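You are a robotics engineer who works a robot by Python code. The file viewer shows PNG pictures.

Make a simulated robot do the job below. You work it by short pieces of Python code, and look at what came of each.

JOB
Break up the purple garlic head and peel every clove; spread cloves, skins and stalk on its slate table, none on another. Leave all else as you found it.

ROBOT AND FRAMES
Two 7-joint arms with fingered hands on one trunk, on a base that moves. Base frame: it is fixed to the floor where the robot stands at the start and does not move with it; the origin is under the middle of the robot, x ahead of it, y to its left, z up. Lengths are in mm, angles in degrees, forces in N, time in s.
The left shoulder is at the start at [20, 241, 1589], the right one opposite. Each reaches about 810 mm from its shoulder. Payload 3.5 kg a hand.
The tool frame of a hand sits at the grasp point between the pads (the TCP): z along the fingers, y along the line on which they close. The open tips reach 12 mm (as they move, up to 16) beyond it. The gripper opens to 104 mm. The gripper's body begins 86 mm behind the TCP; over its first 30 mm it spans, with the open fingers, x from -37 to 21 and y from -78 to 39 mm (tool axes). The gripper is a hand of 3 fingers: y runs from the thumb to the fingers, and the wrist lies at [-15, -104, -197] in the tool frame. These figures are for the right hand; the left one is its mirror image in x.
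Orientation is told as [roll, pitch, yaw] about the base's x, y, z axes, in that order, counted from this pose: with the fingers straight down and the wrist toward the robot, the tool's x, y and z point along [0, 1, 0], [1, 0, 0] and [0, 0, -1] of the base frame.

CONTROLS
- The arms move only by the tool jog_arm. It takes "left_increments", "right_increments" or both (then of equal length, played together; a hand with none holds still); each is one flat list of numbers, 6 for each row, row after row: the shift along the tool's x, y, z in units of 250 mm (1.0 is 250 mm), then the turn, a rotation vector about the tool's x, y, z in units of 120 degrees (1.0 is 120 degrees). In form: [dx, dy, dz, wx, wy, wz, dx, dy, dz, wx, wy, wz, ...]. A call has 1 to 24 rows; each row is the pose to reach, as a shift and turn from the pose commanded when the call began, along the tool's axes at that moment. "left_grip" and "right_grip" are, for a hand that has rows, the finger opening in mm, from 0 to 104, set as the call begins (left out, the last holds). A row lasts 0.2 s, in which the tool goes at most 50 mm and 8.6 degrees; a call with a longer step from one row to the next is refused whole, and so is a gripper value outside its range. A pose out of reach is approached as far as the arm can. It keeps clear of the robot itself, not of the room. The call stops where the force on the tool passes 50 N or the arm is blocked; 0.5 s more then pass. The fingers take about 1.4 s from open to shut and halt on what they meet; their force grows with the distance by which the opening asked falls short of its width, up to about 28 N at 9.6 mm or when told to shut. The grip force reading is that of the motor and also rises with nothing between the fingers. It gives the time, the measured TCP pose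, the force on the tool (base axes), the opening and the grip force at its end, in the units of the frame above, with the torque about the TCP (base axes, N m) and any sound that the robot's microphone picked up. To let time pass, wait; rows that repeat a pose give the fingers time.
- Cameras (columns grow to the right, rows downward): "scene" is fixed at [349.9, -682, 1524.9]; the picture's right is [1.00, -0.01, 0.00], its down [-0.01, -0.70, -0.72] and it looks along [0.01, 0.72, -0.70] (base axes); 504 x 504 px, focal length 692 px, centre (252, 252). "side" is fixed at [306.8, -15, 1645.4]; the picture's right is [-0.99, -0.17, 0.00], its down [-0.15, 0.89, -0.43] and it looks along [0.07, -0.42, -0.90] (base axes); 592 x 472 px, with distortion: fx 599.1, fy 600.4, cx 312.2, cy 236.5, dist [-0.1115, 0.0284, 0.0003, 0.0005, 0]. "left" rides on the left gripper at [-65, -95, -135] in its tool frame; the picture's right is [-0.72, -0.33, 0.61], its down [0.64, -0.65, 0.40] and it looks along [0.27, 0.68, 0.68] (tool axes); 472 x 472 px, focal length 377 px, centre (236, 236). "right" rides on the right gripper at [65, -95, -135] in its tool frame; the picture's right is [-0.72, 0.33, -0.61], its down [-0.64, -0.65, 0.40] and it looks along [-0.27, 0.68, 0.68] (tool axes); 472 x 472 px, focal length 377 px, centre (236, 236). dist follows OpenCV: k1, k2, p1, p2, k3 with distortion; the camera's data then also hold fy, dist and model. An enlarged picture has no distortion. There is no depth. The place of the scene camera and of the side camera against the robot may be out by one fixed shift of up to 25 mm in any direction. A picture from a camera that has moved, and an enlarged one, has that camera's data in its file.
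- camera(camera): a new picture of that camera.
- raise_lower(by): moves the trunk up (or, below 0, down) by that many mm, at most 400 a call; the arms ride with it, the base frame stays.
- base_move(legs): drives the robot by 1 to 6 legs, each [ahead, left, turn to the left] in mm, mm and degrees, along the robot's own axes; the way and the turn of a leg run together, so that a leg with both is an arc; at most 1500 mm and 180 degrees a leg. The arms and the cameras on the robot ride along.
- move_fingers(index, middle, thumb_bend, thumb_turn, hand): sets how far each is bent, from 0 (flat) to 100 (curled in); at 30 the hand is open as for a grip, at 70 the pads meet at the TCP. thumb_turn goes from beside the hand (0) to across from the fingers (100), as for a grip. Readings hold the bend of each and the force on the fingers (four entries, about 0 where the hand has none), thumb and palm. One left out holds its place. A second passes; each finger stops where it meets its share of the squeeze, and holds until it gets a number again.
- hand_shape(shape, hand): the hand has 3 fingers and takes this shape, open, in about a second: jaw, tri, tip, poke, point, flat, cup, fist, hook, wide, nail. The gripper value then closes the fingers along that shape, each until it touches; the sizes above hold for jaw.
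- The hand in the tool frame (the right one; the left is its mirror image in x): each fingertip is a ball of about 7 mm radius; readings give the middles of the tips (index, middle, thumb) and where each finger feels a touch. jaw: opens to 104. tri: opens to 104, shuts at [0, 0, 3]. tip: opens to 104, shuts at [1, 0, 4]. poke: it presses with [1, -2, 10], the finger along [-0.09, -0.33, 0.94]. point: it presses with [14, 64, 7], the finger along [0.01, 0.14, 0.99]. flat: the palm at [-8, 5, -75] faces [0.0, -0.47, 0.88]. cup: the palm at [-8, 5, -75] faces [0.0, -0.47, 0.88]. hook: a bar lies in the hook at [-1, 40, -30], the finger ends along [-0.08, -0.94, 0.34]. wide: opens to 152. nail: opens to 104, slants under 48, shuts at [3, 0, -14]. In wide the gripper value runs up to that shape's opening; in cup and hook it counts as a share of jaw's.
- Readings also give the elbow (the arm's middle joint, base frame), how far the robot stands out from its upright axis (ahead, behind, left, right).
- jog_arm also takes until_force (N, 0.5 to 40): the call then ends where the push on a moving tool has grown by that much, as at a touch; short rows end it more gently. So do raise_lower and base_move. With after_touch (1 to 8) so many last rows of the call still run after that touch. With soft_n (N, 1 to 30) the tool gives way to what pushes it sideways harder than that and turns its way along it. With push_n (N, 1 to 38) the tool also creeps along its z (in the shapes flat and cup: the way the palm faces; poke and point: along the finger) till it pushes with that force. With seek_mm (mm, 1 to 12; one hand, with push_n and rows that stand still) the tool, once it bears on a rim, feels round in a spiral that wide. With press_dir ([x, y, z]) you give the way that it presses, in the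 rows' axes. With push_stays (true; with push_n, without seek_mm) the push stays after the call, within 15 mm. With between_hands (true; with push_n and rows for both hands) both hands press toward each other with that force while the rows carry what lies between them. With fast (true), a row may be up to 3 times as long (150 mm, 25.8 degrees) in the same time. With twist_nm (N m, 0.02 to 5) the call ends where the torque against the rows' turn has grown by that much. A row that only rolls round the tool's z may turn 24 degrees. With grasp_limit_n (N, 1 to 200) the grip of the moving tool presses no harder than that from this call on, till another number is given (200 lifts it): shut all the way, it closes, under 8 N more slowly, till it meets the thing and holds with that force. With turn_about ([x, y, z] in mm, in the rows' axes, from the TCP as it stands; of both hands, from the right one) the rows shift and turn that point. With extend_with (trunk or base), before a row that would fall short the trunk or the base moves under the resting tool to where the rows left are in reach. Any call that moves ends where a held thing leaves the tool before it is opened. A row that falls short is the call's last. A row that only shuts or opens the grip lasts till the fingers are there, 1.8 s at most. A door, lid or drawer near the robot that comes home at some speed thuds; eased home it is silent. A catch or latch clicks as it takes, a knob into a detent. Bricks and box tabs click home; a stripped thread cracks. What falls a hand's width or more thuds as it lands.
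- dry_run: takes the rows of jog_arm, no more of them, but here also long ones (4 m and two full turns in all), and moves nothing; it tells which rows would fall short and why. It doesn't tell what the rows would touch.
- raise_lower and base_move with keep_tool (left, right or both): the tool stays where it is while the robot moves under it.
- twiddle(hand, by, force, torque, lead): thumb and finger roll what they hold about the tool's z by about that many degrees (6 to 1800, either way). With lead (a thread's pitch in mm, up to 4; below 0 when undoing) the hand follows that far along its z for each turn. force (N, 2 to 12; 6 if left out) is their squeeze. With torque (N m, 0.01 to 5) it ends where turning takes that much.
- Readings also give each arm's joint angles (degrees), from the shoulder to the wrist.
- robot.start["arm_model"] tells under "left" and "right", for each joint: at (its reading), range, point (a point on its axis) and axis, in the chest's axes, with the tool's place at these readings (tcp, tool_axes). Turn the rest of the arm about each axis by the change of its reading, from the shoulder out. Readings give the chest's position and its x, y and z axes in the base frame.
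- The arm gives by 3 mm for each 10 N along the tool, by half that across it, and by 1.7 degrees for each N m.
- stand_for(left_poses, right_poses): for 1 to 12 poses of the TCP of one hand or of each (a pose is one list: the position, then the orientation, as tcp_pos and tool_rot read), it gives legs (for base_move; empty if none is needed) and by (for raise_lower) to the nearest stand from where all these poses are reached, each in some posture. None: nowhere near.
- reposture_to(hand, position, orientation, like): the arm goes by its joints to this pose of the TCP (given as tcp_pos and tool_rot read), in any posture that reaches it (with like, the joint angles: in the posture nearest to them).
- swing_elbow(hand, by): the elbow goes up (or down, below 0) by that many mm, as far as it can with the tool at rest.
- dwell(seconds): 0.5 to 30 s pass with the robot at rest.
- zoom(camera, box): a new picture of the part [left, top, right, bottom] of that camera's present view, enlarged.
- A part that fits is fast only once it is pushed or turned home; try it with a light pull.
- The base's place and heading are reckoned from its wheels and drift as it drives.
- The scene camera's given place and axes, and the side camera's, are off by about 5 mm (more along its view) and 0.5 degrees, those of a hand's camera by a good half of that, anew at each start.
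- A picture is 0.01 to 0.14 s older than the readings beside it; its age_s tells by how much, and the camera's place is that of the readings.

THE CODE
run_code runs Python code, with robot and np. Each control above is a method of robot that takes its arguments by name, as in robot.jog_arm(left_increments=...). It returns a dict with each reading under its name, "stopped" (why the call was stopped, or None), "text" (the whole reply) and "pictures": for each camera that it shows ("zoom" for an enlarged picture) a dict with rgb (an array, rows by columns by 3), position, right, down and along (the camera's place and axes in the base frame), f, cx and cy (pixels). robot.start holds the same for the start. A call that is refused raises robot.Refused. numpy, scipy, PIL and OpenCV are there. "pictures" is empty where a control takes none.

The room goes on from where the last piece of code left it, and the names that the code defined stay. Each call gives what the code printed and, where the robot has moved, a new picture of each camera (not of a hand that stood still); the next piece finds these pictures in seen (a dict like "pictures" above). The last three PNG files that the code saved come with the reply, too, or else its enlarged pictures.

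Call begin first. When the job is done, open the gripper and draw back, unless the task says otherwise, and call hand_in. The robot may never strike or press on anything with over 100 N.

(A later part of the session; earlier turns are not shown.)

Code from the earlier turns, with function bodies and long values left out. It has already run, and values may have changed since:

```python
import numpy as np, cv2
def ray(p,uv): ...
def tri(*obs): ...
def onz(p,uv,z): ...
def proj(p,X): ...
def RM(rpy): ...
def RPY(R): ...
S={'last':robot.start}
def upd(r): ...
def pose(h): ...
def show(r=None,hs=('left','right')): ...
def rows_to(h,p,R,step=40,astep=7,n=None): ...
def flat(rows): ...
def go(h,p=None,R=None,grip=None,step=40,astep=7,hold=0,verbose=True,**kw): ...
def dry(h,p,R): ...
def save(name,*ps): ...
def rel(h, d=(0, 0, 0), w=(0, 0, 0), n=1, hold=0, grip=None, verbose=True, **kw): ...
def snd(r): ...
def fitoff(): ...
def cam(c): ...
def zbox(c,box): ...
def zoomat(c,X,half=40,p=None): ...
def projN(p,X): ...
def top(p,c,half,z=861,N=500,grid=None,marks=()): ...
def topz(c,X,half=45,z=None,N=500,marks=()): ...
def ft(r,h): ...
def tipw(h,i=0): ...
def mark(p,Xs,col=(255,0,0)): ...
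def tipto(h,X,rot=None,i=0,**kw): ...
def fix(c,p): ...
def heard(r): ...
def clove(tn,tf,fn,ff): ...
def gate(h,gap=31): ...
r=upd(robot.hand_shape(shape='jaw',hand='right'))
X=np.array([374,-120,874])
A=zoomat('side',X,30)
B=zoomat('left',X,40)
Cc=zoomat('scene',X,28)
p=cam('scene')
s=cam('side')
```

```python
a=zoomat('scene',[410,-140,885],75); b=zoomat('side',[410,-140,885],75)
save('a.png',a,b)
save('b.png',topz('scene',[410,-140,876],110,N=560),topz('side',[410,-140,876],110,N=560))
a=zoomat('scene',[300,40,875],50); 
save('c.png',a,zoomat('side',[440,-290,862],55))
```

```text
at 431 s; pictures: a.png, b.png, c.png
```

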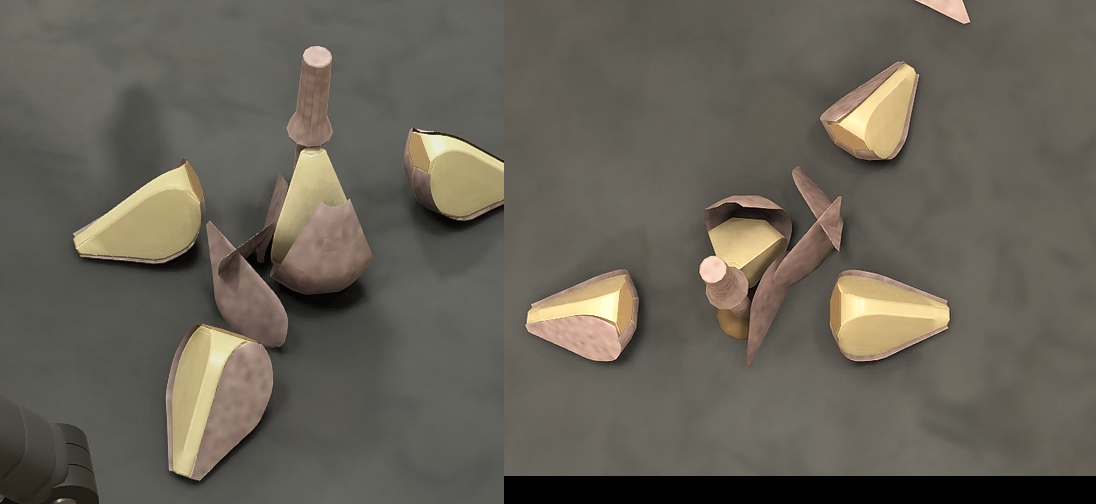

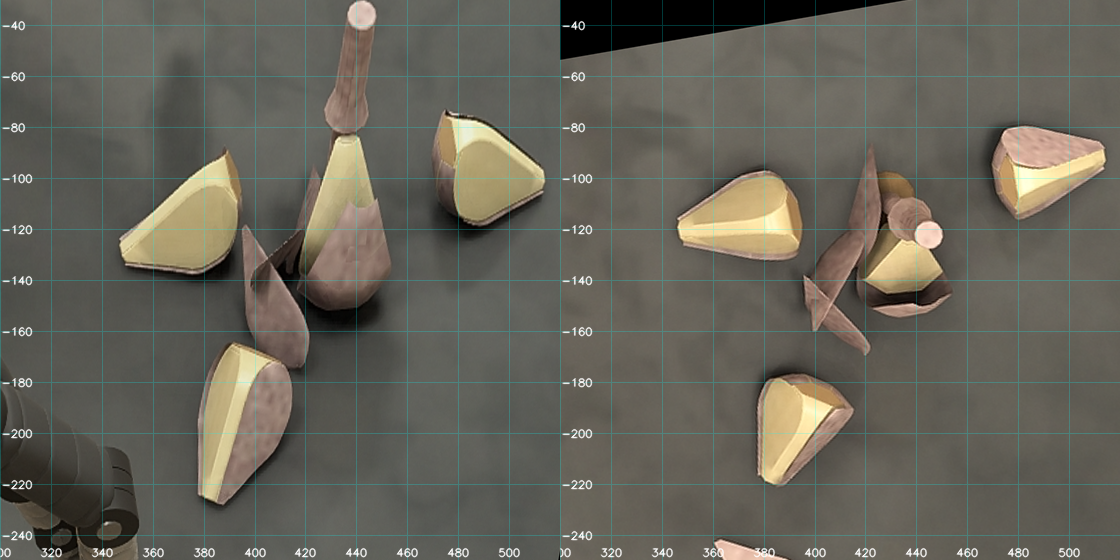

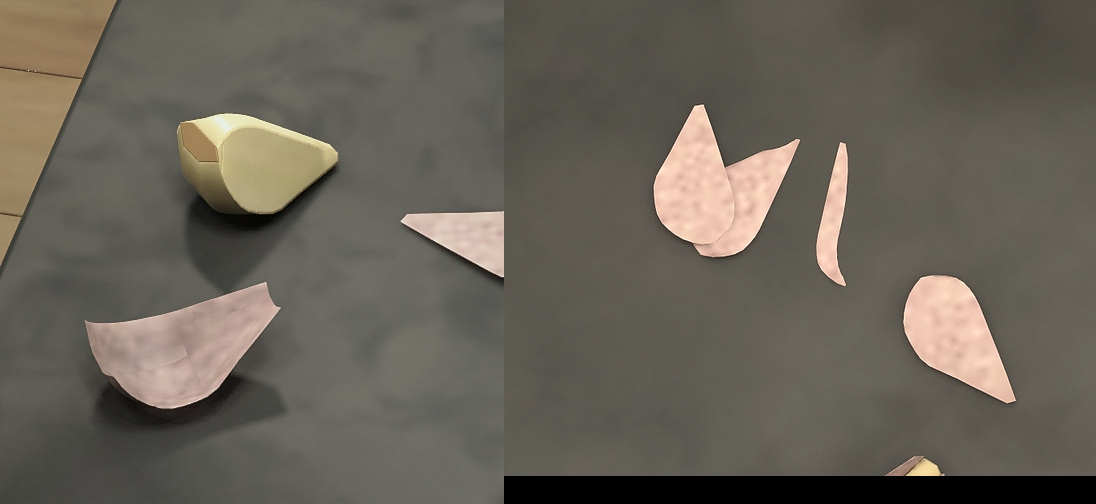

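```python
r=go('left',[379,-114.5,925],[0,0,-84],grip=47,hold=2)
ft(r,'left')
a=zoomat('left',[380,-115,880],120); b=zoomat('scene',[390,-120,895],60)
save('a.png',a,b)
save('b.png',topz('left',[380,-115,876],40,marks=[(379,-114.5)]))
```

```text
t 433.3 stopped None {}
  left p [378.4, -108.9, 928.7] rot [-0.6, 0.1, -83.2] F [-0.5, -0.4, -0.7] T [-0.01, 0.01, -0.02] open 47.5 gf 0.2 ff [0.0, 0.1, 0.1, 0.0, 0.1, 0.0]
   tips [[-5.7, 31.7, 3.9], [11.3, 30.4, 4.6], [0.2, -31.1, 3.2]] touch None
at 433 s; pictures: scene, left, side, a.png, b.png
```

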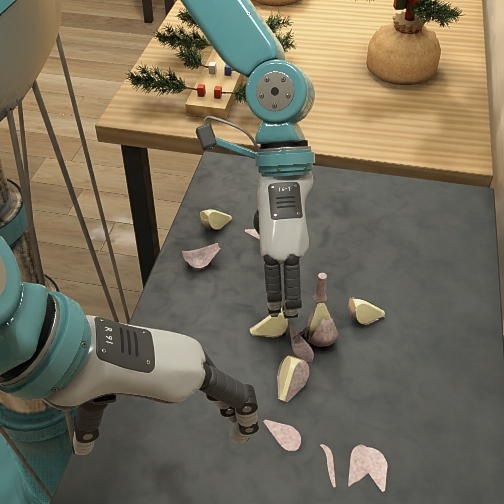

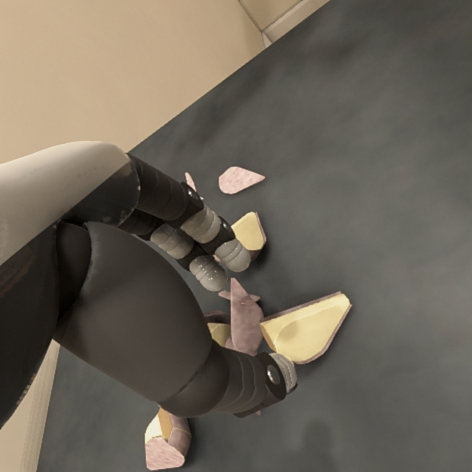

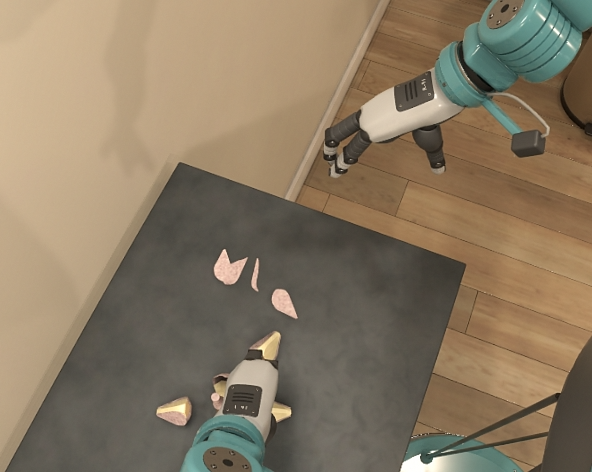

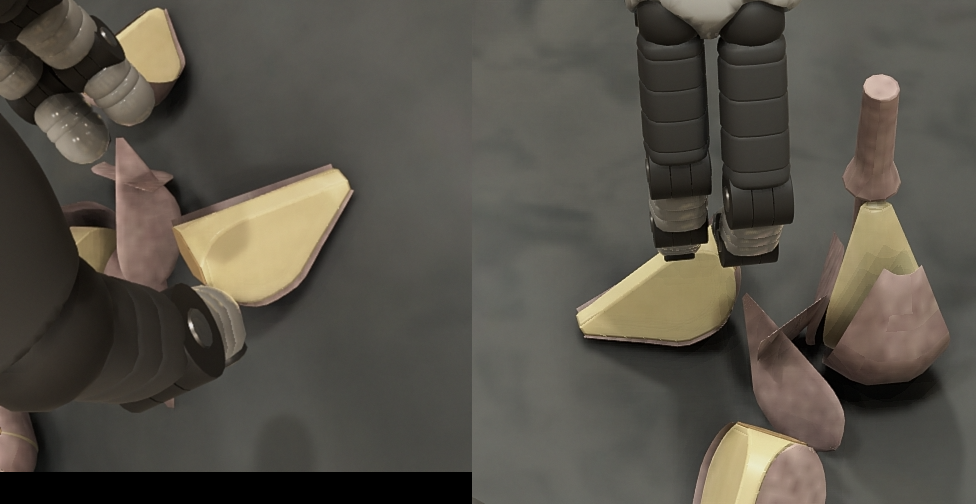

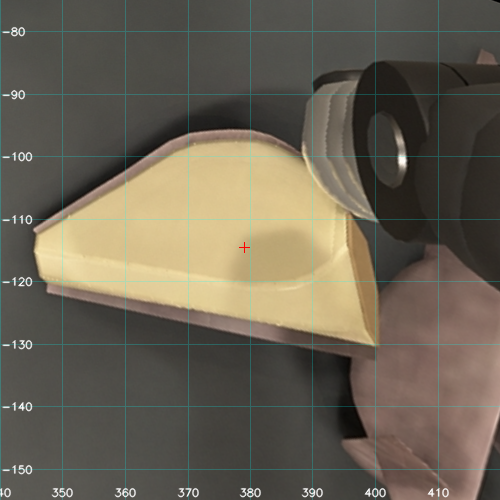

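```python
print(r['text'])
dry('left',[379,-114.5,875],[0,0,-84])
print(robot.stand_for(left_poses=[[379,-114.5,875,0,0,-84],[320,-130,875,0,0,0],[320,-120,890,-50,0,0]],right_poses=[[320,-130,875,30,0,0],[300,-230,905,80,0,0]])['text'])
```

```text
t: 433.3
left_tcp_pos: [378.4, -108.9, 928.7]
left_tool_rot: [-0.6, 0.1, -83.2]
left_wrist_force: [-0.5, -0.4, -0.7]
left_ft_torque: [-0.01, 0.01, -0.02]
left_opening: 47.5
left_grip_force: 0.2
left_shape: jaw
left_bend: [52.0, 52.0, 52.0, 100.0]
left_finger forces: [0.0, 0.1, 0.1, 0.0, 0.1, 0.0]
left_fingertips: [[-5.7, 31.7, 3.9], [11.3, 30.4, 4.6], [0.2, -31.1, 3.2]]
left_joint angles: [42.4, -15.2, -83.8, 20.6, 96.2, -32.2, -70.7]
left_elbow: [212.8, 135.5, 1300.3]
left hand out of reach, approached as far as the arm can: row 5 (row 5: the arm would meet the robot's body; short by 6.0 mm and 1.0 degrees)
right_tcp_pos: [279.8, -379.1, 1057.7]
right_tool_rot: [0.3, -0.2, 10.1]
right_wrist_force: [0.8, -0.7, 0.1]
right_ft_torque: [0.0, -0.01, 0.02]
right_opening: 98.4
right_grip_force: 0.1
right_shape: jaw
right_bend: [30.0, 30.0, 33.0, 97.0]
right_finger forces: [0.0, 0.0, 0.0, 0.1, 0.0, 0.0]
right_fingertips: [[6.6, 59.3, 2.7], [-11.0, 58.5, 2.8], [0.0, -59.1, 2.2]]
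right_joint angles: [-22.7, 83.3, -31.7, 118.9, -2.4, -26.1, 78.3]
right_elbow: [24.5, -537.8, 1453.6]
left joints allow a turn about the tool's z of: [0.0, 0.0]
trunk travel left (down, up): [-603.0, 151.0]
robot x, y, heading: [2.8, 1.4, 0.2]
stands out: [432.0, 240.0, 306.0, 605.0]
chest position: [2.3, 1.0, 1508.1]
chest axes: [[1.0, 0.0, -0.0053], [0.0, 1.0, -0.0003], [0.0053, 0.0003, 1.0]]
left hand would fall short: row 1, 2, 3, 4, 5, 6 (row 1: the arm is stretched; short by 9.0 mm and 0.0 degrees; the last pose is in reach with the trunk moved by -150.0 mm; with extend_with the robot looks for a place from which the rows are in reach)
left fingertips at the last pose, as now bent (base frame): [[376.0, -146.0, 870.0], [393.0, -144.0, 870.0], [375.0, -84.0, 871.0]]
legs: []
by: -200.0
at 433 s; pictures: scene, side
```

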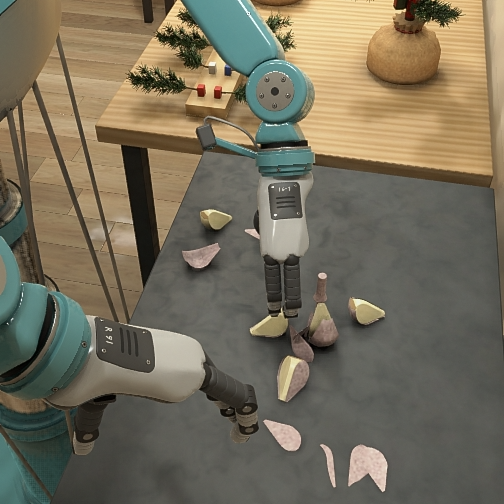

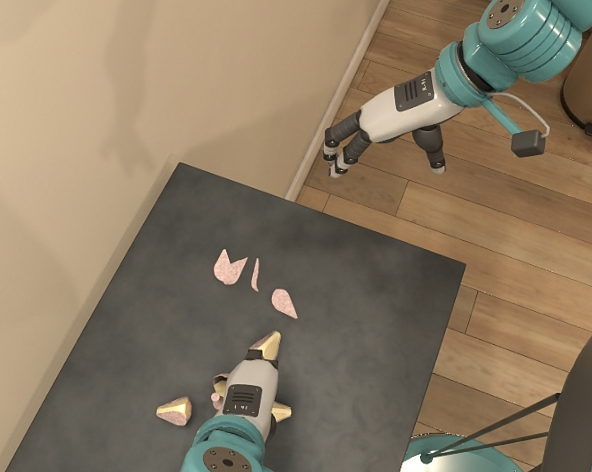

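```python
go('left',[372,-100,975],[0,0,-84],hold=1)
r=upd(robot.raise_lower(by=-80,keep_tool='both'))
print(r['text'])
```

```text
t 434.2 stopped None {}
  left p [370.2, -100.1, 972.9] rot [0.6, 0.4, -83.9] F [0.3, 0.8, 0.3] T [-0.01, -0.03, 0.0] open 47.5 gf 0.0 ff [0.0, 0.0, 0.1, 0.1, 0.0, 0.1]
t: 436.1
left_tcp_pos: [371.5, -100.3, 974.6]
left_tool_rot: [0.3, 0.2, -83.8]
left_wrist_force: [0.4, 0.1, 1.1]
left_ft_torque: [-0.01, 0.02, 0.0]
left_opening: 47.5
left_grip_force: 0.1
left_shape: jaw
left_bend: [52.0, 52.0, 52.0, 100.0]
left_finger forces: [0.0, 0.0, 0.1, 0.1, 0.0, 0.1]
left_fingertips: [[-5.7, 31.7, 3.9], [11.3, 30.4, 4.6], [0.2, -31.1, 3.2]]
left_joint angles: [59.2, 7.3, -96.9, 75.8, 69.4, -37.0, -14.3]
left_elbow: [280.5, 251.4, 1269.9]
right_tcp_pos: [279.9, -379.3, 1058.1]
right_tool_rot: [0.3, -0.2, 10.1]
right_wrist_force: [0.3, 0.5, -0.2]
right_ft_torque: [-0.03, 0.01, 0.01]
right_opening: 98.4
right_grip_force: 0.0
right_shape: jaw
right_bend: [30.0, 30.0, 33.0, 97.0]
right_finger forces: [0.0, 0.0, 0.0, 0.0, 0.0, 0.0]
right_fingertips: [[6.6, 59.3, 2.7], [-11.0, 58.5, 2.8], [0.0, -59.1, 2.2]]
right_joint angles: [-18.0, 105.6, -37.8, 132.1, -12.7, -27.8, 105.1]
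right_elbow: [65.5, -537.8, 1483.9]
trunk travel left (down, up): [-523.0, 231.0]
robot x, y, heading: [2.8, 1.3, 0.2]
stands out: [424.0, 240.0, 315.0, 607.0]
chest position: [6.7, -0.5, 1429.9]
chest axes: [[0.9999, 0.0, -0.0171], [0.0, 1.0, -0.0001], [0.0171, 0.0001, 0.9999]]
at 436 s; pictures: scene, left, side
```

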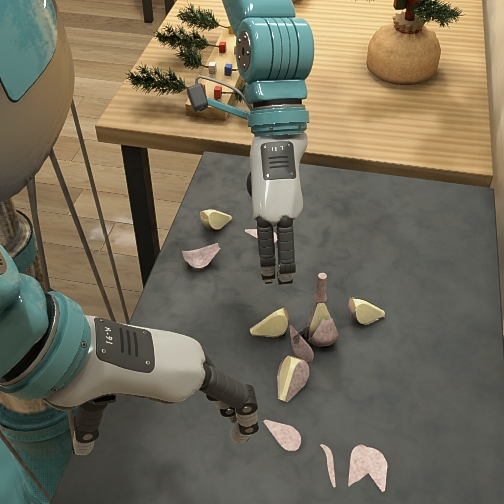

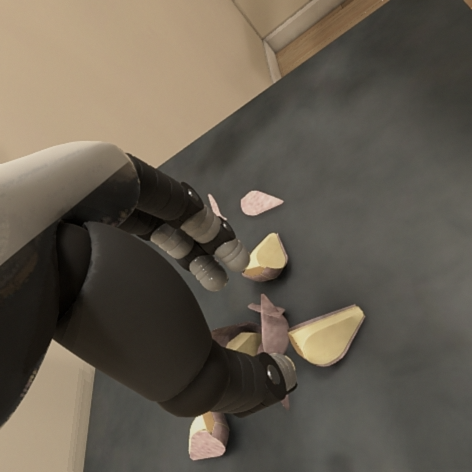

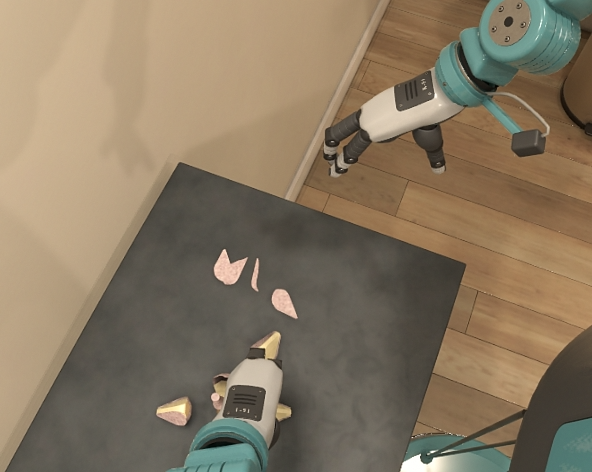

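```python
dry('left',[379,-114.5,875],[0,0,-84])
dry('left',[315,-110,875],[0,0,0])
dry('left',[315,-100,890],[-50,0,0])
dry('left',[315,-100,890],[-50,0,-20])
dry('right',[315,-120,875],[30,0,0])
dry('right',[300,-230,905],[80,0,0])
dry('right',[300,-230,905],[80,0,20])
```

```text
every row is in reach
left fingertips at the last pose, as now bent (base frame): [[376.0, -147.0, 870.0], [393.0, -145.0, 870.0], [376.0, -84.0, 871.0]]
every row is in reach
left fingertips at the last pose, as now bent (base frame): [[346.0, -117.0, 870.0], [346.0, -100.0, 870.0], [284.0, -111.0, 871.0]]
every row is in reach
left fingertips at the last pose, as now bent (base frame): [[346.0, -107.0, 891.0], [346.0, -97.0, 878.0], [284.0, -103.0, 887.0]]
every row is in reach
left fingertips at the last pose, as now bent (base frame): [[342.0, -118.0, 891.0], [346.0, -107.0, 878.0], [285.0, -92.0, 887.0]]
every row is in reach
right fingertips at the last pose, as now bent (base frame): [[374.0, -114.0, 876.0], [374.0, -129.0, 868.0], [256.0, -120.0, 874.0]]
every row is in reach
right fingertips at the last pose, as now bent (base frame): [[359.0, -227.0, 911.0], [359.0, -230.0, 894.0], [241.0, -229.0, 905.0]]
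right hand would fall short: row 2, 3, 4, 5, 6 (row 2: the arm can't take that pose from this posture; short by 13.0 mm and 5.0 degrees; the last pose is in reach with the trunk moved by -100.0 mm; with extend_with the robot looks for a place from which the rows are in reach)
right fingertips at the last pose, as now bent (base frame): [[354.0, -207.0, 911.0], [355.0, -210.0, 894.0], [244.0, -249.0, 905.0]]
at 436 s; pictures: scene, side
```

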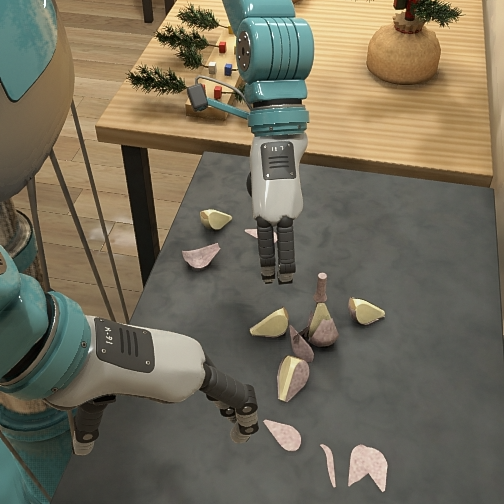

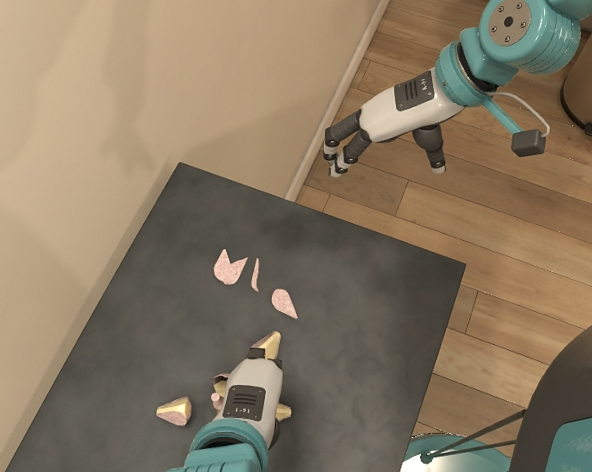

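```python
go('left',[378,-114,910],[0,0,-86],grip=45,hold=1,grasp_limit_n=200)
r=go('left',[378,-114,875.5],[0,0,-86],step=8,hold=1,until_force=4)
a=zoomat('left',[380,-115,880],110); b=zoomat('scene',[390,-120,885],50)
r=rel('left',hold=6,grip=15,grasp_limit_n=3.5); ft(r,'left')
save('a.png',a,b)
save('b.png',zoomat('left',[380,-115,880],110),zoomat('scene',[390,-120,885],50))
```

```text
t 437.0 stopped None {}
  left p [378.1, -115.9, 909.9] rot [0.1, -0.2, -85.9] F [-0.4, 0.4, 0.0] T [0.0, 0.0, -0.01] open 45.9 gf 0.1 ff [0.0, 0.1, 0.0, 0.0, 0.0, 0.0]
t 439.1 stopped None {}
  left p [377.7, -113.6, 874.2] rot [0.1, 0.2, -86.3] F [-0.7, 1.2, 0.9] T [0.0, 0.01, 0.01] open 46.0 gf 0.0 ff [0.1, 0.1, 0.0, 0.0, 0.1, 0.1]
t 441.2 stopped None {}
  left p [377.4, -114.0, 875.5] rot [0.1, 0.1, -86.3] F [0.4, -1.4, 2.0] T [-0.03, 0.0, -0.02] open 24.6 gf 3.5 ff [1.6, 2.0, 0.0, 0.1, 1.9, 0.1]
   tips [[-5.9, 16.5, 3.7], [11.5, 19.1, 4.4], [-0.3, -19.8, 2.2]] touch [[-5.4, 12.7, 6.8], [11.9, 13.9, 6.7], [1.8, -14.8, 6.1]]
at 442 s; pictures: scene, left, side, a.png, b.png
```

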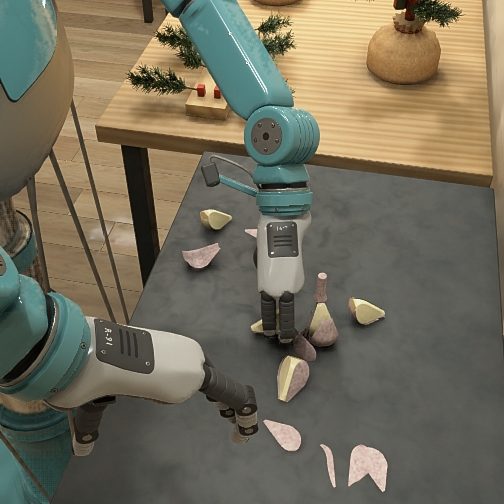

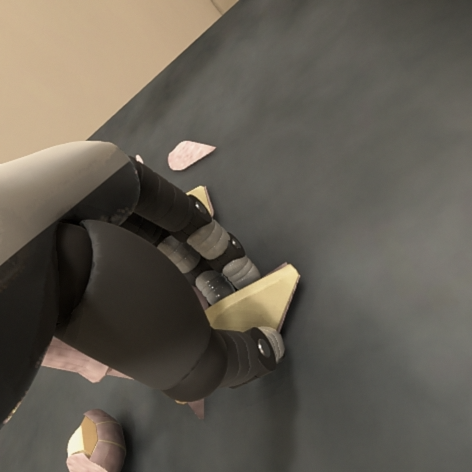

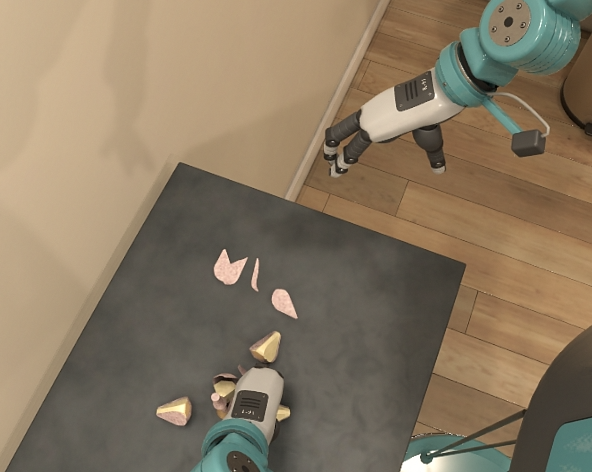

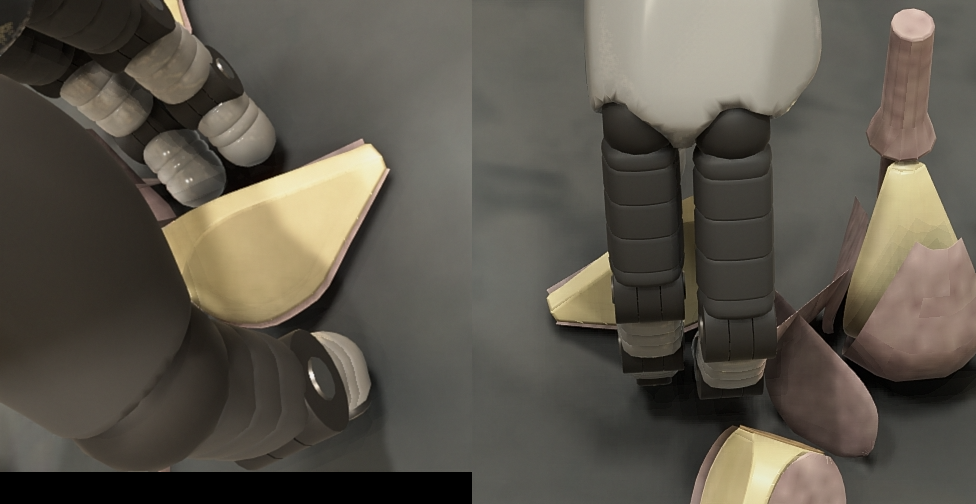

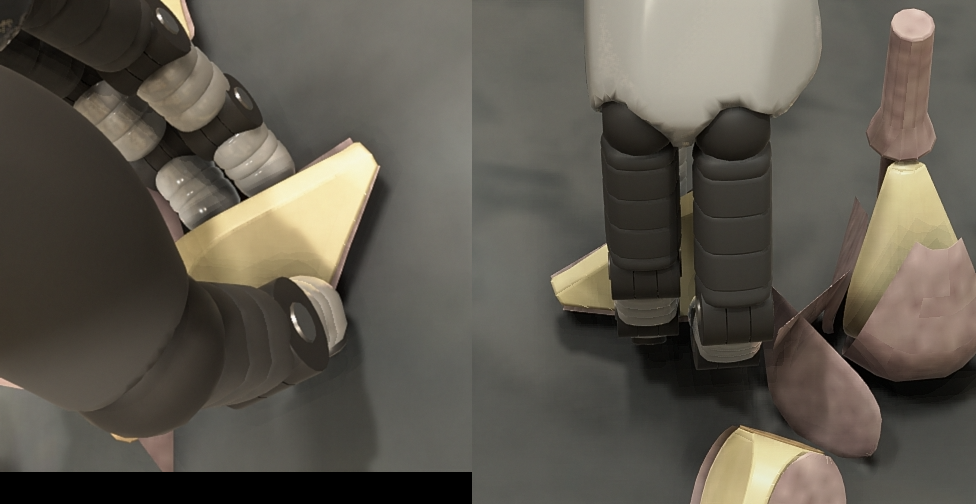

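```python
r=rel('left',(-6,0,12),n=3)
r=go('left',[330,-110,890],[0,0,-80],step=15)
r=go('left',[315,-110,890],[0,0,-4],step=15,astep=6,hold=1); ft(r,'left')
r=go('left',[315,-110,875.5],[0,0,-4],step=5,hold=1)
r=rel('left',hold=6,grip=46); 
r=rel('left',(0,0,45),n=4,hold=1)
save('a.png',zoomat('left',[315,-115,880],110),zoomat('scene',[315,-120,885],50))
```

```text
t 443.2 stopped stopped in row 3 (left hand): the held thing left the tool; the commanded pose is now the measured one {}
  left p [373.3, -112.6, 883.0] rot [0.1, 0.2, -86.3] F [-0.2, 0.7, 0.7] T [0.01, 0.0, -0.01] open 17.9 gf 4.2 ff [0.0, 0.0, 0.0, 0.1, 0.0, 0.0]
t 444.4 stopped None {}
  left p [329.7, -110.7, 890.8] rot [0.0, 0.1, -79.8] F [0.8, 0.1, -0.1] T [0.01, 0.01, 0.01] open 17.4 gf 0.0 ff [0.0, 0.0, 0.0, 0.0, 0.0, 0.0]
t 447.4 stopped None {}
  left p [316.3, -108.9, 889.1] rot [-0.2, -0.2, -4.1] F [0.7, -0.5, 0.8] T [0.0, -0.02, 0.01] open 17.4 gf 0.1 ff [0.0, 0.0, 0.0, 0.1, 0.0, 0.0]
   tips [[-6.3, 15.0, 3.8], [10.9, 14.5, 3.8], [-0.6, -16.4, 3.0]] touch None
t 448.5 stopped None {}
  left p [314.2, -110.8, 876.5] rot [0.3, 0.0, -4.0] F [0.6, -0.3, 0.2] T [-0.01, 0.02, 0.0] open 17.4 gf 0.0 ff [0.1, 0.0, 0.0, 0.0, 0.0, 0.0]
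t 450.7 stopped None {}
  left p [314.3, -110.7, 876.5] rot [0.3, 0.0, -4.0] F [0.1, -0.1, -0.5] T [0.0, 0.03, -0.01] open 46.1 gf 0.0 ff [0.0, 0.1, 0.0, 0.0, 0.0, 0.1]
t 451.9 stopped None {}
  left p [314.7, -109.5, 920.4] rot [0.3, 0.0, -4.0] F [-1.1, 0.0, -0.4] T [0.03, 0.02, 0.01] open 46.1 gf 0.1 ff [0.1, 0.0, 0.1, 0.0, 0.0, 0.0]
at 452 s; pictures: scene, left, side, a.png
```

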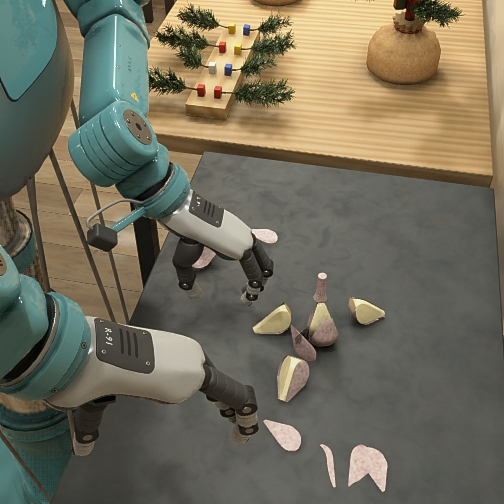

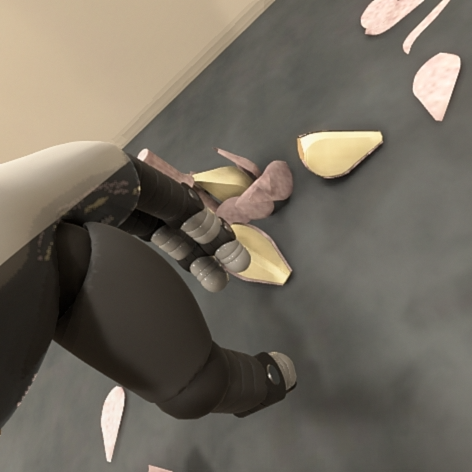

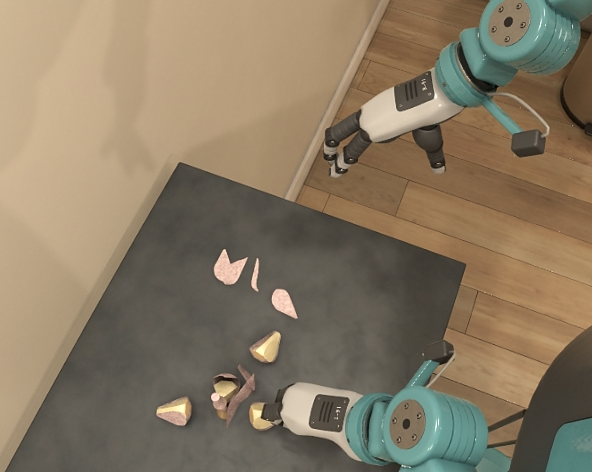

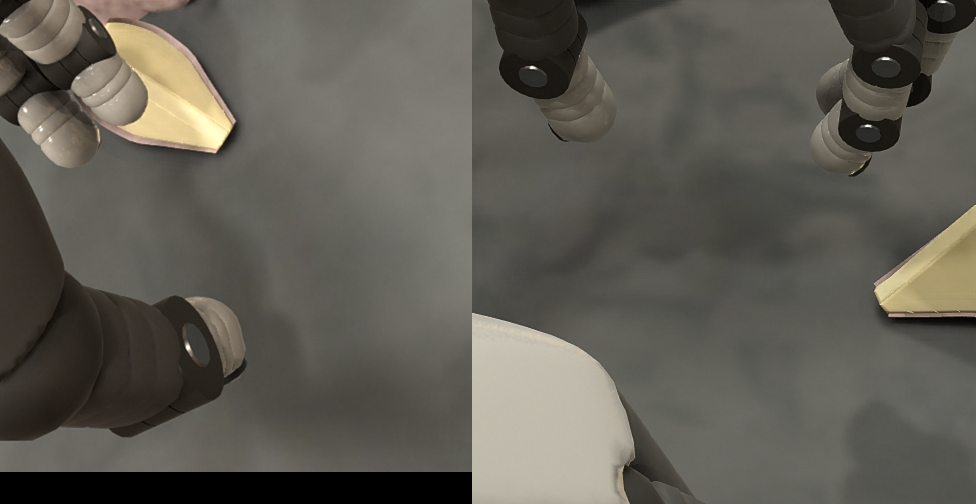

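```python
r=go('left',[300,-20,960],[0,0,-40],hold=1)
a=zoomat('scene',[375,-112,878],32); b=zoomat('side',[375,-112,878],30)
S['a'],S['b']=a,b
save('a.png',a,b)
save('b.png',topz('scene',[375,-112,872],40),topz('side',[375,-112,872],40))
```

```text
t 453.6 stopped None {}
  left p [299.3, -20.4, 961.3] rot [0.2, -0.2, -40.0] F [0.0, -0.3, -1.8] T [-0.01, 0.02, -0.02] open 46.1 gf 0.1 ff [0.0, 0.1, 0.0, 0.1, 0.0, 0.0]
at 454 s; pictures: scene, left, side, a.png, b.png
```

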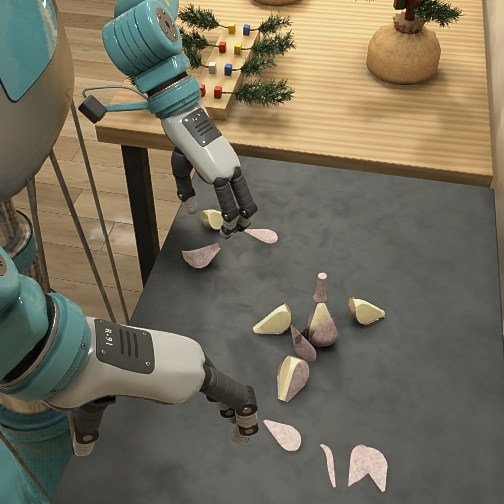

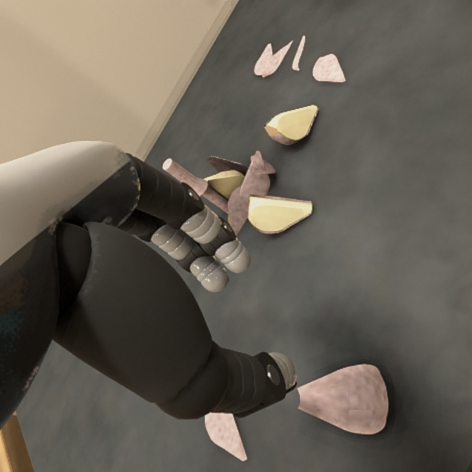

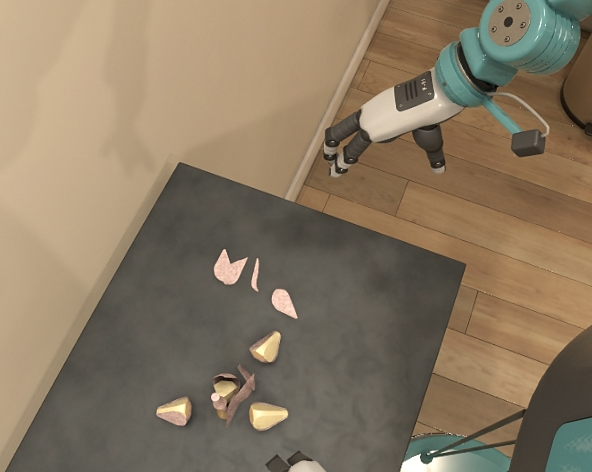

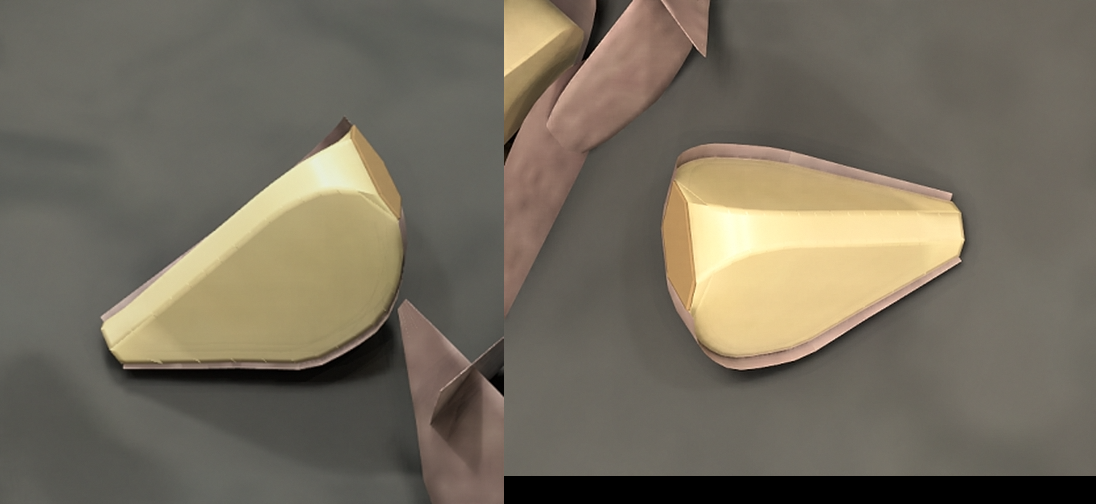

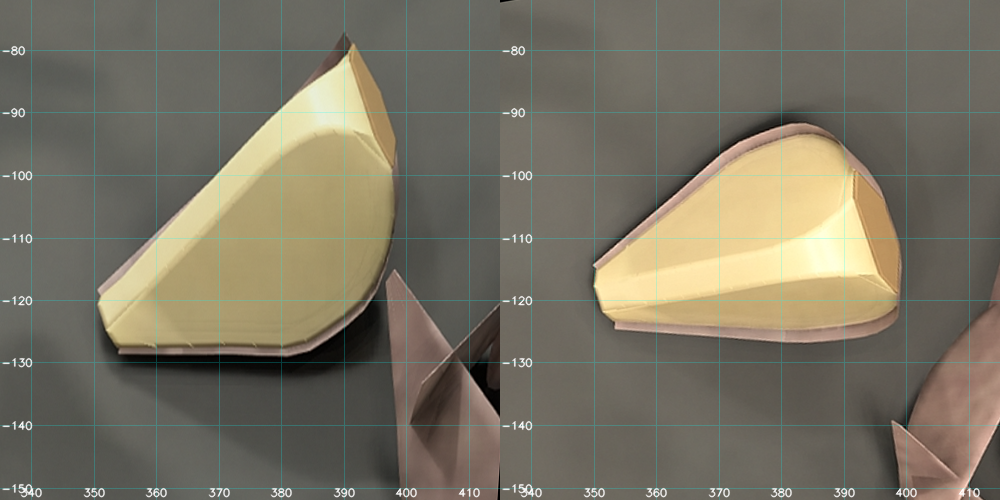

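```python
a,b=S['a'],S['b']
tn=tri((a,(123,368)),(b,(448,194)));tf=tri((a,(102,317)),(b,(456,262)))
fn=tri((a,(401,219)),(b,(173,182)));ff=tri((a,(354,126)),(b,(189,309)))
tipc,footc,u,ang=clove(tn,tf,fn,ff)
v=np.array([-u[1],u[0],0])
side=np.array([(448,194),(286,152),(246,145),(211,144),(185,149),(176,157),(172,168),(171,180)],float)
sp=np.concatenate([np.linspace(side[i],side[i+1],30) for i in range(len(side)-1)])
for uv in [(200,368),(260,369),(300,369),(335,357),(370,333),(392,308),(404,262),(403,225)]:
    best=min((tri((a,uv),(b,q)) for q in sp),key=lambda t:t[1].sum())
    X=best[0];print(uv,'d %.1f w %.1f z %.1f'%(-(X-tipc)@u,(X-tipc)@v,X[2]),best[1])
```

```text
(array([ 353.9, -125.2,  867.9]), array([0.1, 0.1]))
(array([ 350.7, -114.9,  867.7]), array([0.2, 0.2]))
(array([ 396. , -115.9,  891.7]), array([0.5, 0.5]))
(array([389.5, -97.2, 892.1]), array([0.6, 0.6]))
tip [ 352.3 -120.   867.8] foot [ 392.7 -106.5  891.9] dir -161.55734271962643 len 49.00283554721685 elev -29.478220424695042
(200, 368) d 11.1 w 10.0 z 868.8 [0.1 0.1]
(260, 369) d 19.7 w 13.5 z 869.2 [0.2 0.2]
(300, 369) d 25.3 w 15.8 z 869.6 [0. 0.]
(335, 357) d 30.5 w 17.1 z 872.0 [0. 0.]
(370, 333) d 36.0 w 17.5 z 876.0 [0. 0.]
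(392, 308) d 39.6 w 16.8 z 879.8 [0. 0.]
(404, 262) d 42.8 w 13.1 z 885.3 [0. 0.]
(403, 225) d 42.5 w 11.8 z 892.6 [0.3 0.3]
at 454 s; pictures: none, as the robot has not moved
```

```python
a=zoomat('scene',[415,-135,882],40); b=zoomat('side',[415,-132,882],38)
c=zoomat('left',[412,-135,880],55)
S['a'],S['b'],S['c']=a,b,c
save('a.png',a,b); save('b.png',c)
```

```text
at 454 s; pictures: a.png, b.png
```

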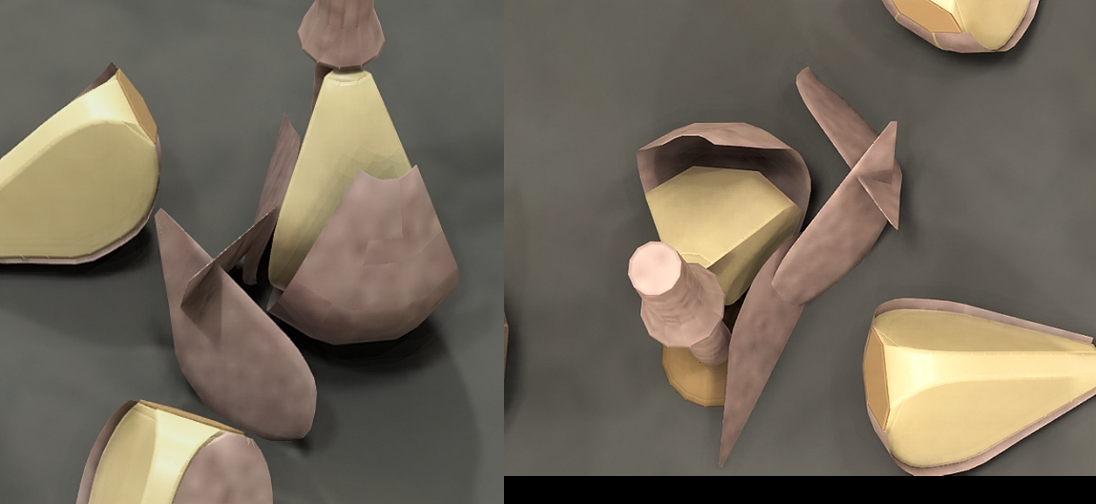

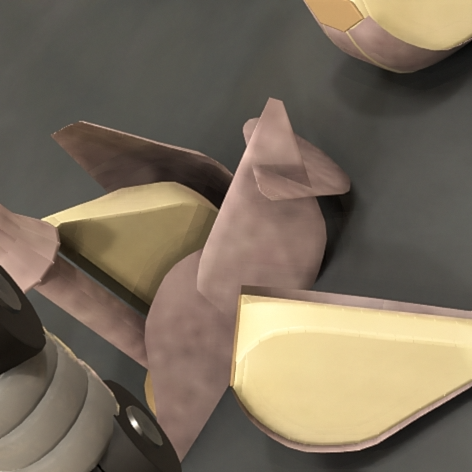

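```python
a,b,c=S['a'],S['b'],S['c']
print('Atip',tri((a,(161,210)),(b,(393,227)),(c,(265,197))))
print('Btip',tri((a,(185,304)),(b,(389,122)),(c,(275,99))))
print('Ctip',tri((a,(287,114)),(b,(218,467))))
print('Abase',tri((a,(305,436)),(b,(303,68))))
def curve(p1,uvs,p2,poly):
    poly=np.array(poly,float);sp=np.concatenate([np.linspace(poly[i],poly[i+1],30) for i in range(len(poly)-1)])
    out=[]
    for uv in uvs:
        best=min((tri((p1,uv),(p2,q)) for q in sp),key=lambda t:t[1].sum());print(uv,best[0],best[1]);out.append(best[0])
    return np.array(out)
print('A top edge');A1=curve(a,[(215,260),(260,303),(297,347),(314,378)],b,[(393,227),(358,180),(325,145),(303,110),(293,85),(296,72)])
print('B top edge');B1=curve(c,[(255,130),(225,190),(205,245),(197,280),(215,305)],b,[(389,122),(345,180),(300,230),(278,262),(268,285),(280,300),(297,304)])
print('C top edge');C1=curve(c,[(195,252),(165,275),(150,305),(146,345),(152,400)],b,[(290,237),(270,250),(250,280),(230,325),(222,390),(218,467)])
print('stalk top',tri((b,(151,268)),(zoomat('scene',[440,-122,950],20),(252,252)))[0])
save('a.png',zoomat('scene',[437,-120,910],55),zoomat('left',[437,-120,900],75))
```

```text
Atip (array([ 395.2, -135.6,  894.6]), array([1.2, 0.3, 1. ]))
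Btip (array([ 399.9, -157. ,  895.3]), array([0.6, 0.8, 0.5]))
Ctip (array([424.2, -87.3, 867.3]), array([0.6, 0.6]))
Abase (array([ 423.1, -169.3,  871.1]), array([0.9, 0.9]))
A top edge
(215, 260) [ 405.8 -145.2  892.8] [0. 0.]
(260, 303) [ 414.  -151.7  888.2] [0. 0.]
(297, 347) [ 420.6 -158.9  884.2] [0. 0.]
(314, 378) [ 423.5 -164.2  881.6] [0. 0.]
B top edge
(255, 130) [ 403.  -150.9  895. ] [0. 0.]
(225, 190) [ 409.6 -140.1  890.7] [0. 0.]
(205, 245) [ 416.1 -131.1  884.6] [0. 0.]
(197, 280) [ 419.1 -125.2  880.5] [0. 0.]
(215, 305) [ 421.  -124.1  871.4] [0. 0.]
C top edge
(195, 252) [ 419.2 -129.9  883.7] [0. 0.]
(165, 275) [ 422.  -123.   886.6] [0. 0.]
(150, 305) [ 423.7 -116.4  886. ] [0.1 0.1]
(146, 345) [ 424.7 -109.1  882.2] [0.1 0.1]
(152, 400) [424.6 -99.8 875.3] [0. 0.]
stalk top [ 437.1 -112.7  939.5]
at 454 s; pictures: a.png
```

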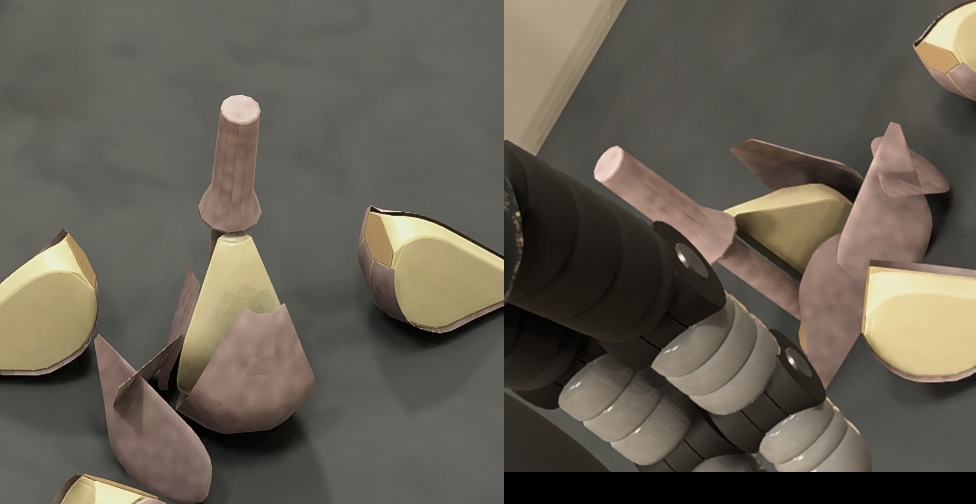

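```python
class Stop(Exception):pass
def ck(r):
    if r['stopped']: raise Stop(r['stopped'])
    if 'out of reach' in r['text']: 
        print([l for l in r['text'].split('\n') if 'reach' in l]); raise Stop('reach')
    if r.get('heard'): print('  HEARD',r['heard'])
    return r
ck(go('left',[370,-114.5,915],[0,0,-79],grip=40,hold=1,grasp_limit_n=200))
ck(go('left',[370,-114.5,875.5],[0,0,-79],step=8,hold=1,until_force=4))
r=ck(rel('left',hold=6,grip=12,grasp_limit_n=2)); ft(r,'left')
a=zoomat('left',[380,-115,880],110)
r=ck(go('left',[335,-122,875.5],[0,0,-70],step=5,hold=1)); ft(r,'left')
save('a.png',a,zoomat('left',[345,-120,880],110),zoomat('scene',[350,-120,885],50))
```

```text
t 455.4 stopped None {}
  left p [371.1, -114.1, 915.4] rot [-0.2, 0.1, -79.1] F [-0.3, -1.1, -0.1] T [0.0, -0.01, -0.02] open 40.1 gf 0.0 ff [0.0, 0.1, 0.0, 0.1, 0.1, 0.1]
t 457.5 stopped None {}
  left p [368.2, -115.3, 875.2] rot [-0.2, 0.1, -79.0] F [0.1, -0.1, -0.4] T [0.01, -0.01, 0.0] open 40.1 gf 0.1 ff [0.0, 0.1, 0.0, 0.0, 0.0, 0.0]
t 459.6 stopped None {}
  left p [368.5, -115.3, 875.6] rot [-0.2, 0.1, -79.0] F [0.6, 0.5, 0.7] T [-0.01, -0.01, -0.01] open 13.4 gf 1.5 ff [0.1, 2.0, 0.1, 0.0, 1.8, 0.1]
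   tips [[-6.1, 11.1, 4.0], [10.5, 12.2, 3.8], [-0.6, -15.8, 3.7]] touch [None, [12.5, 7.1, 7.3], [3.2, -10.8, 6.5]]
t 461.0 stopped stopped in row 5 (left hand): the held thing left the tool; the commanded pose is now the measured one {}
  left p [352.0, -119.1, 874.8] rot [-0.3, -0.2, -74.9] F [0.4, 0.3, -0.9] T [0.02, -0.03, 0.01] open 9.6 gf 0.0 ff [0.1, 0.0, 0.0, 0.0, 0.0, 0.1]
Traceback (most recent call last):
  File "code121", line 12, in <module>
    r=ck(go('left',[335,-122,875.5],[0,0,-70],step=5,hold=1)); ft(r,'left')
  File "code121", line 3, in ck
    if r['stopped']: raise Stop(r['stopped'])
                     ^^^^^^^^^^^^^^^^^^^^^^^^
Stop: stopped in row 5 (left hand): the held thing left the tool; the commanded pose is now the measured one
at 461 s; pictures: scene, left, side, 923_zoom.png
```

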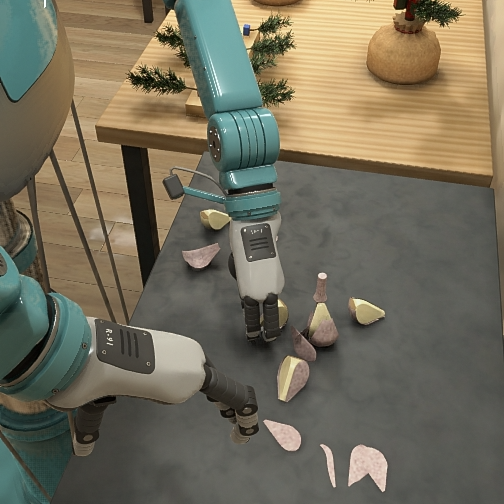

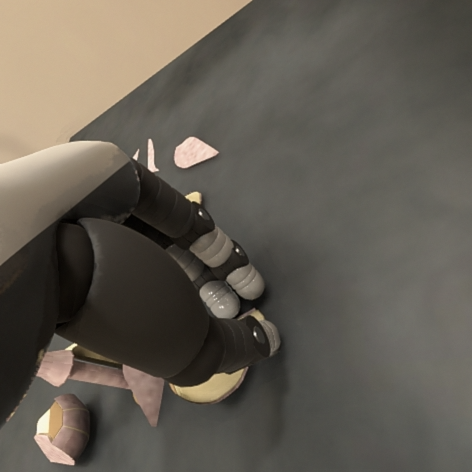

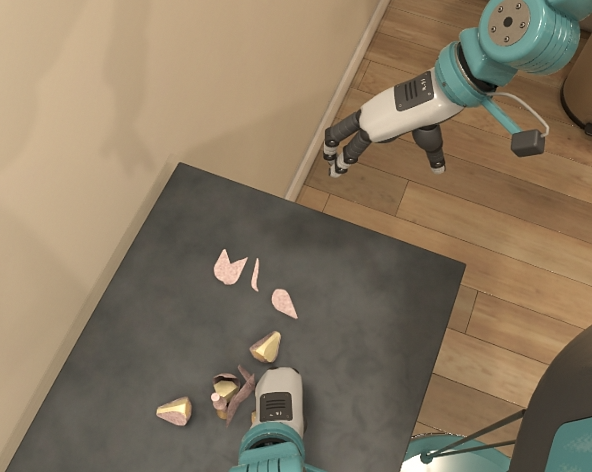

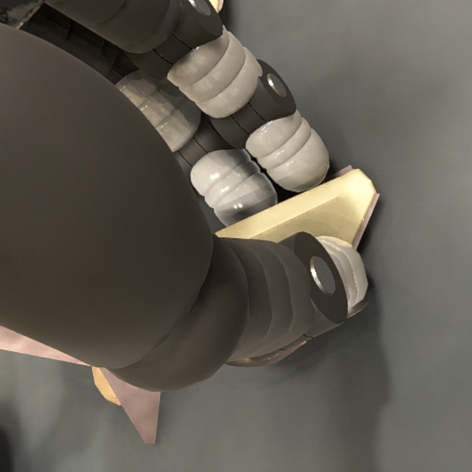

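```python
ck(rel('left',(-8,0,45),n=4))
ck(go('left',[310,-30,960],[0,0,-60],hold=1,grip=14,grasp_limit_n=200))
save('b.png',topz('scene',[385,-120,874],45),topz('side',[385,-120,874],45))
```

```text
t 462.2 stopped None {}
  left p [344.3, -118.4, 919.9] rot [-0.2, -0.3, -74.9] F [-0.7, -0.3, 0.1] T [-0.02, 0.0, 0.0] open 9.9 gf 0.1 ff [0.1, 0.1, 0.1, 0.0, 0.0, 0.0]
t 463.5 stopped None {}
  left p [310.7, -30.8, 961.0] rot [0.0, -0.3, -59.9] F [1.1, 0.4, -0.4] T [0.02, 0.0, 0.0] open 11.8 gf 0.2 ff [0.0, 0.0, 0.1, 0.0, 0.0, 0.0]
at 463 s; pictures: scene, left, side, b.png
```

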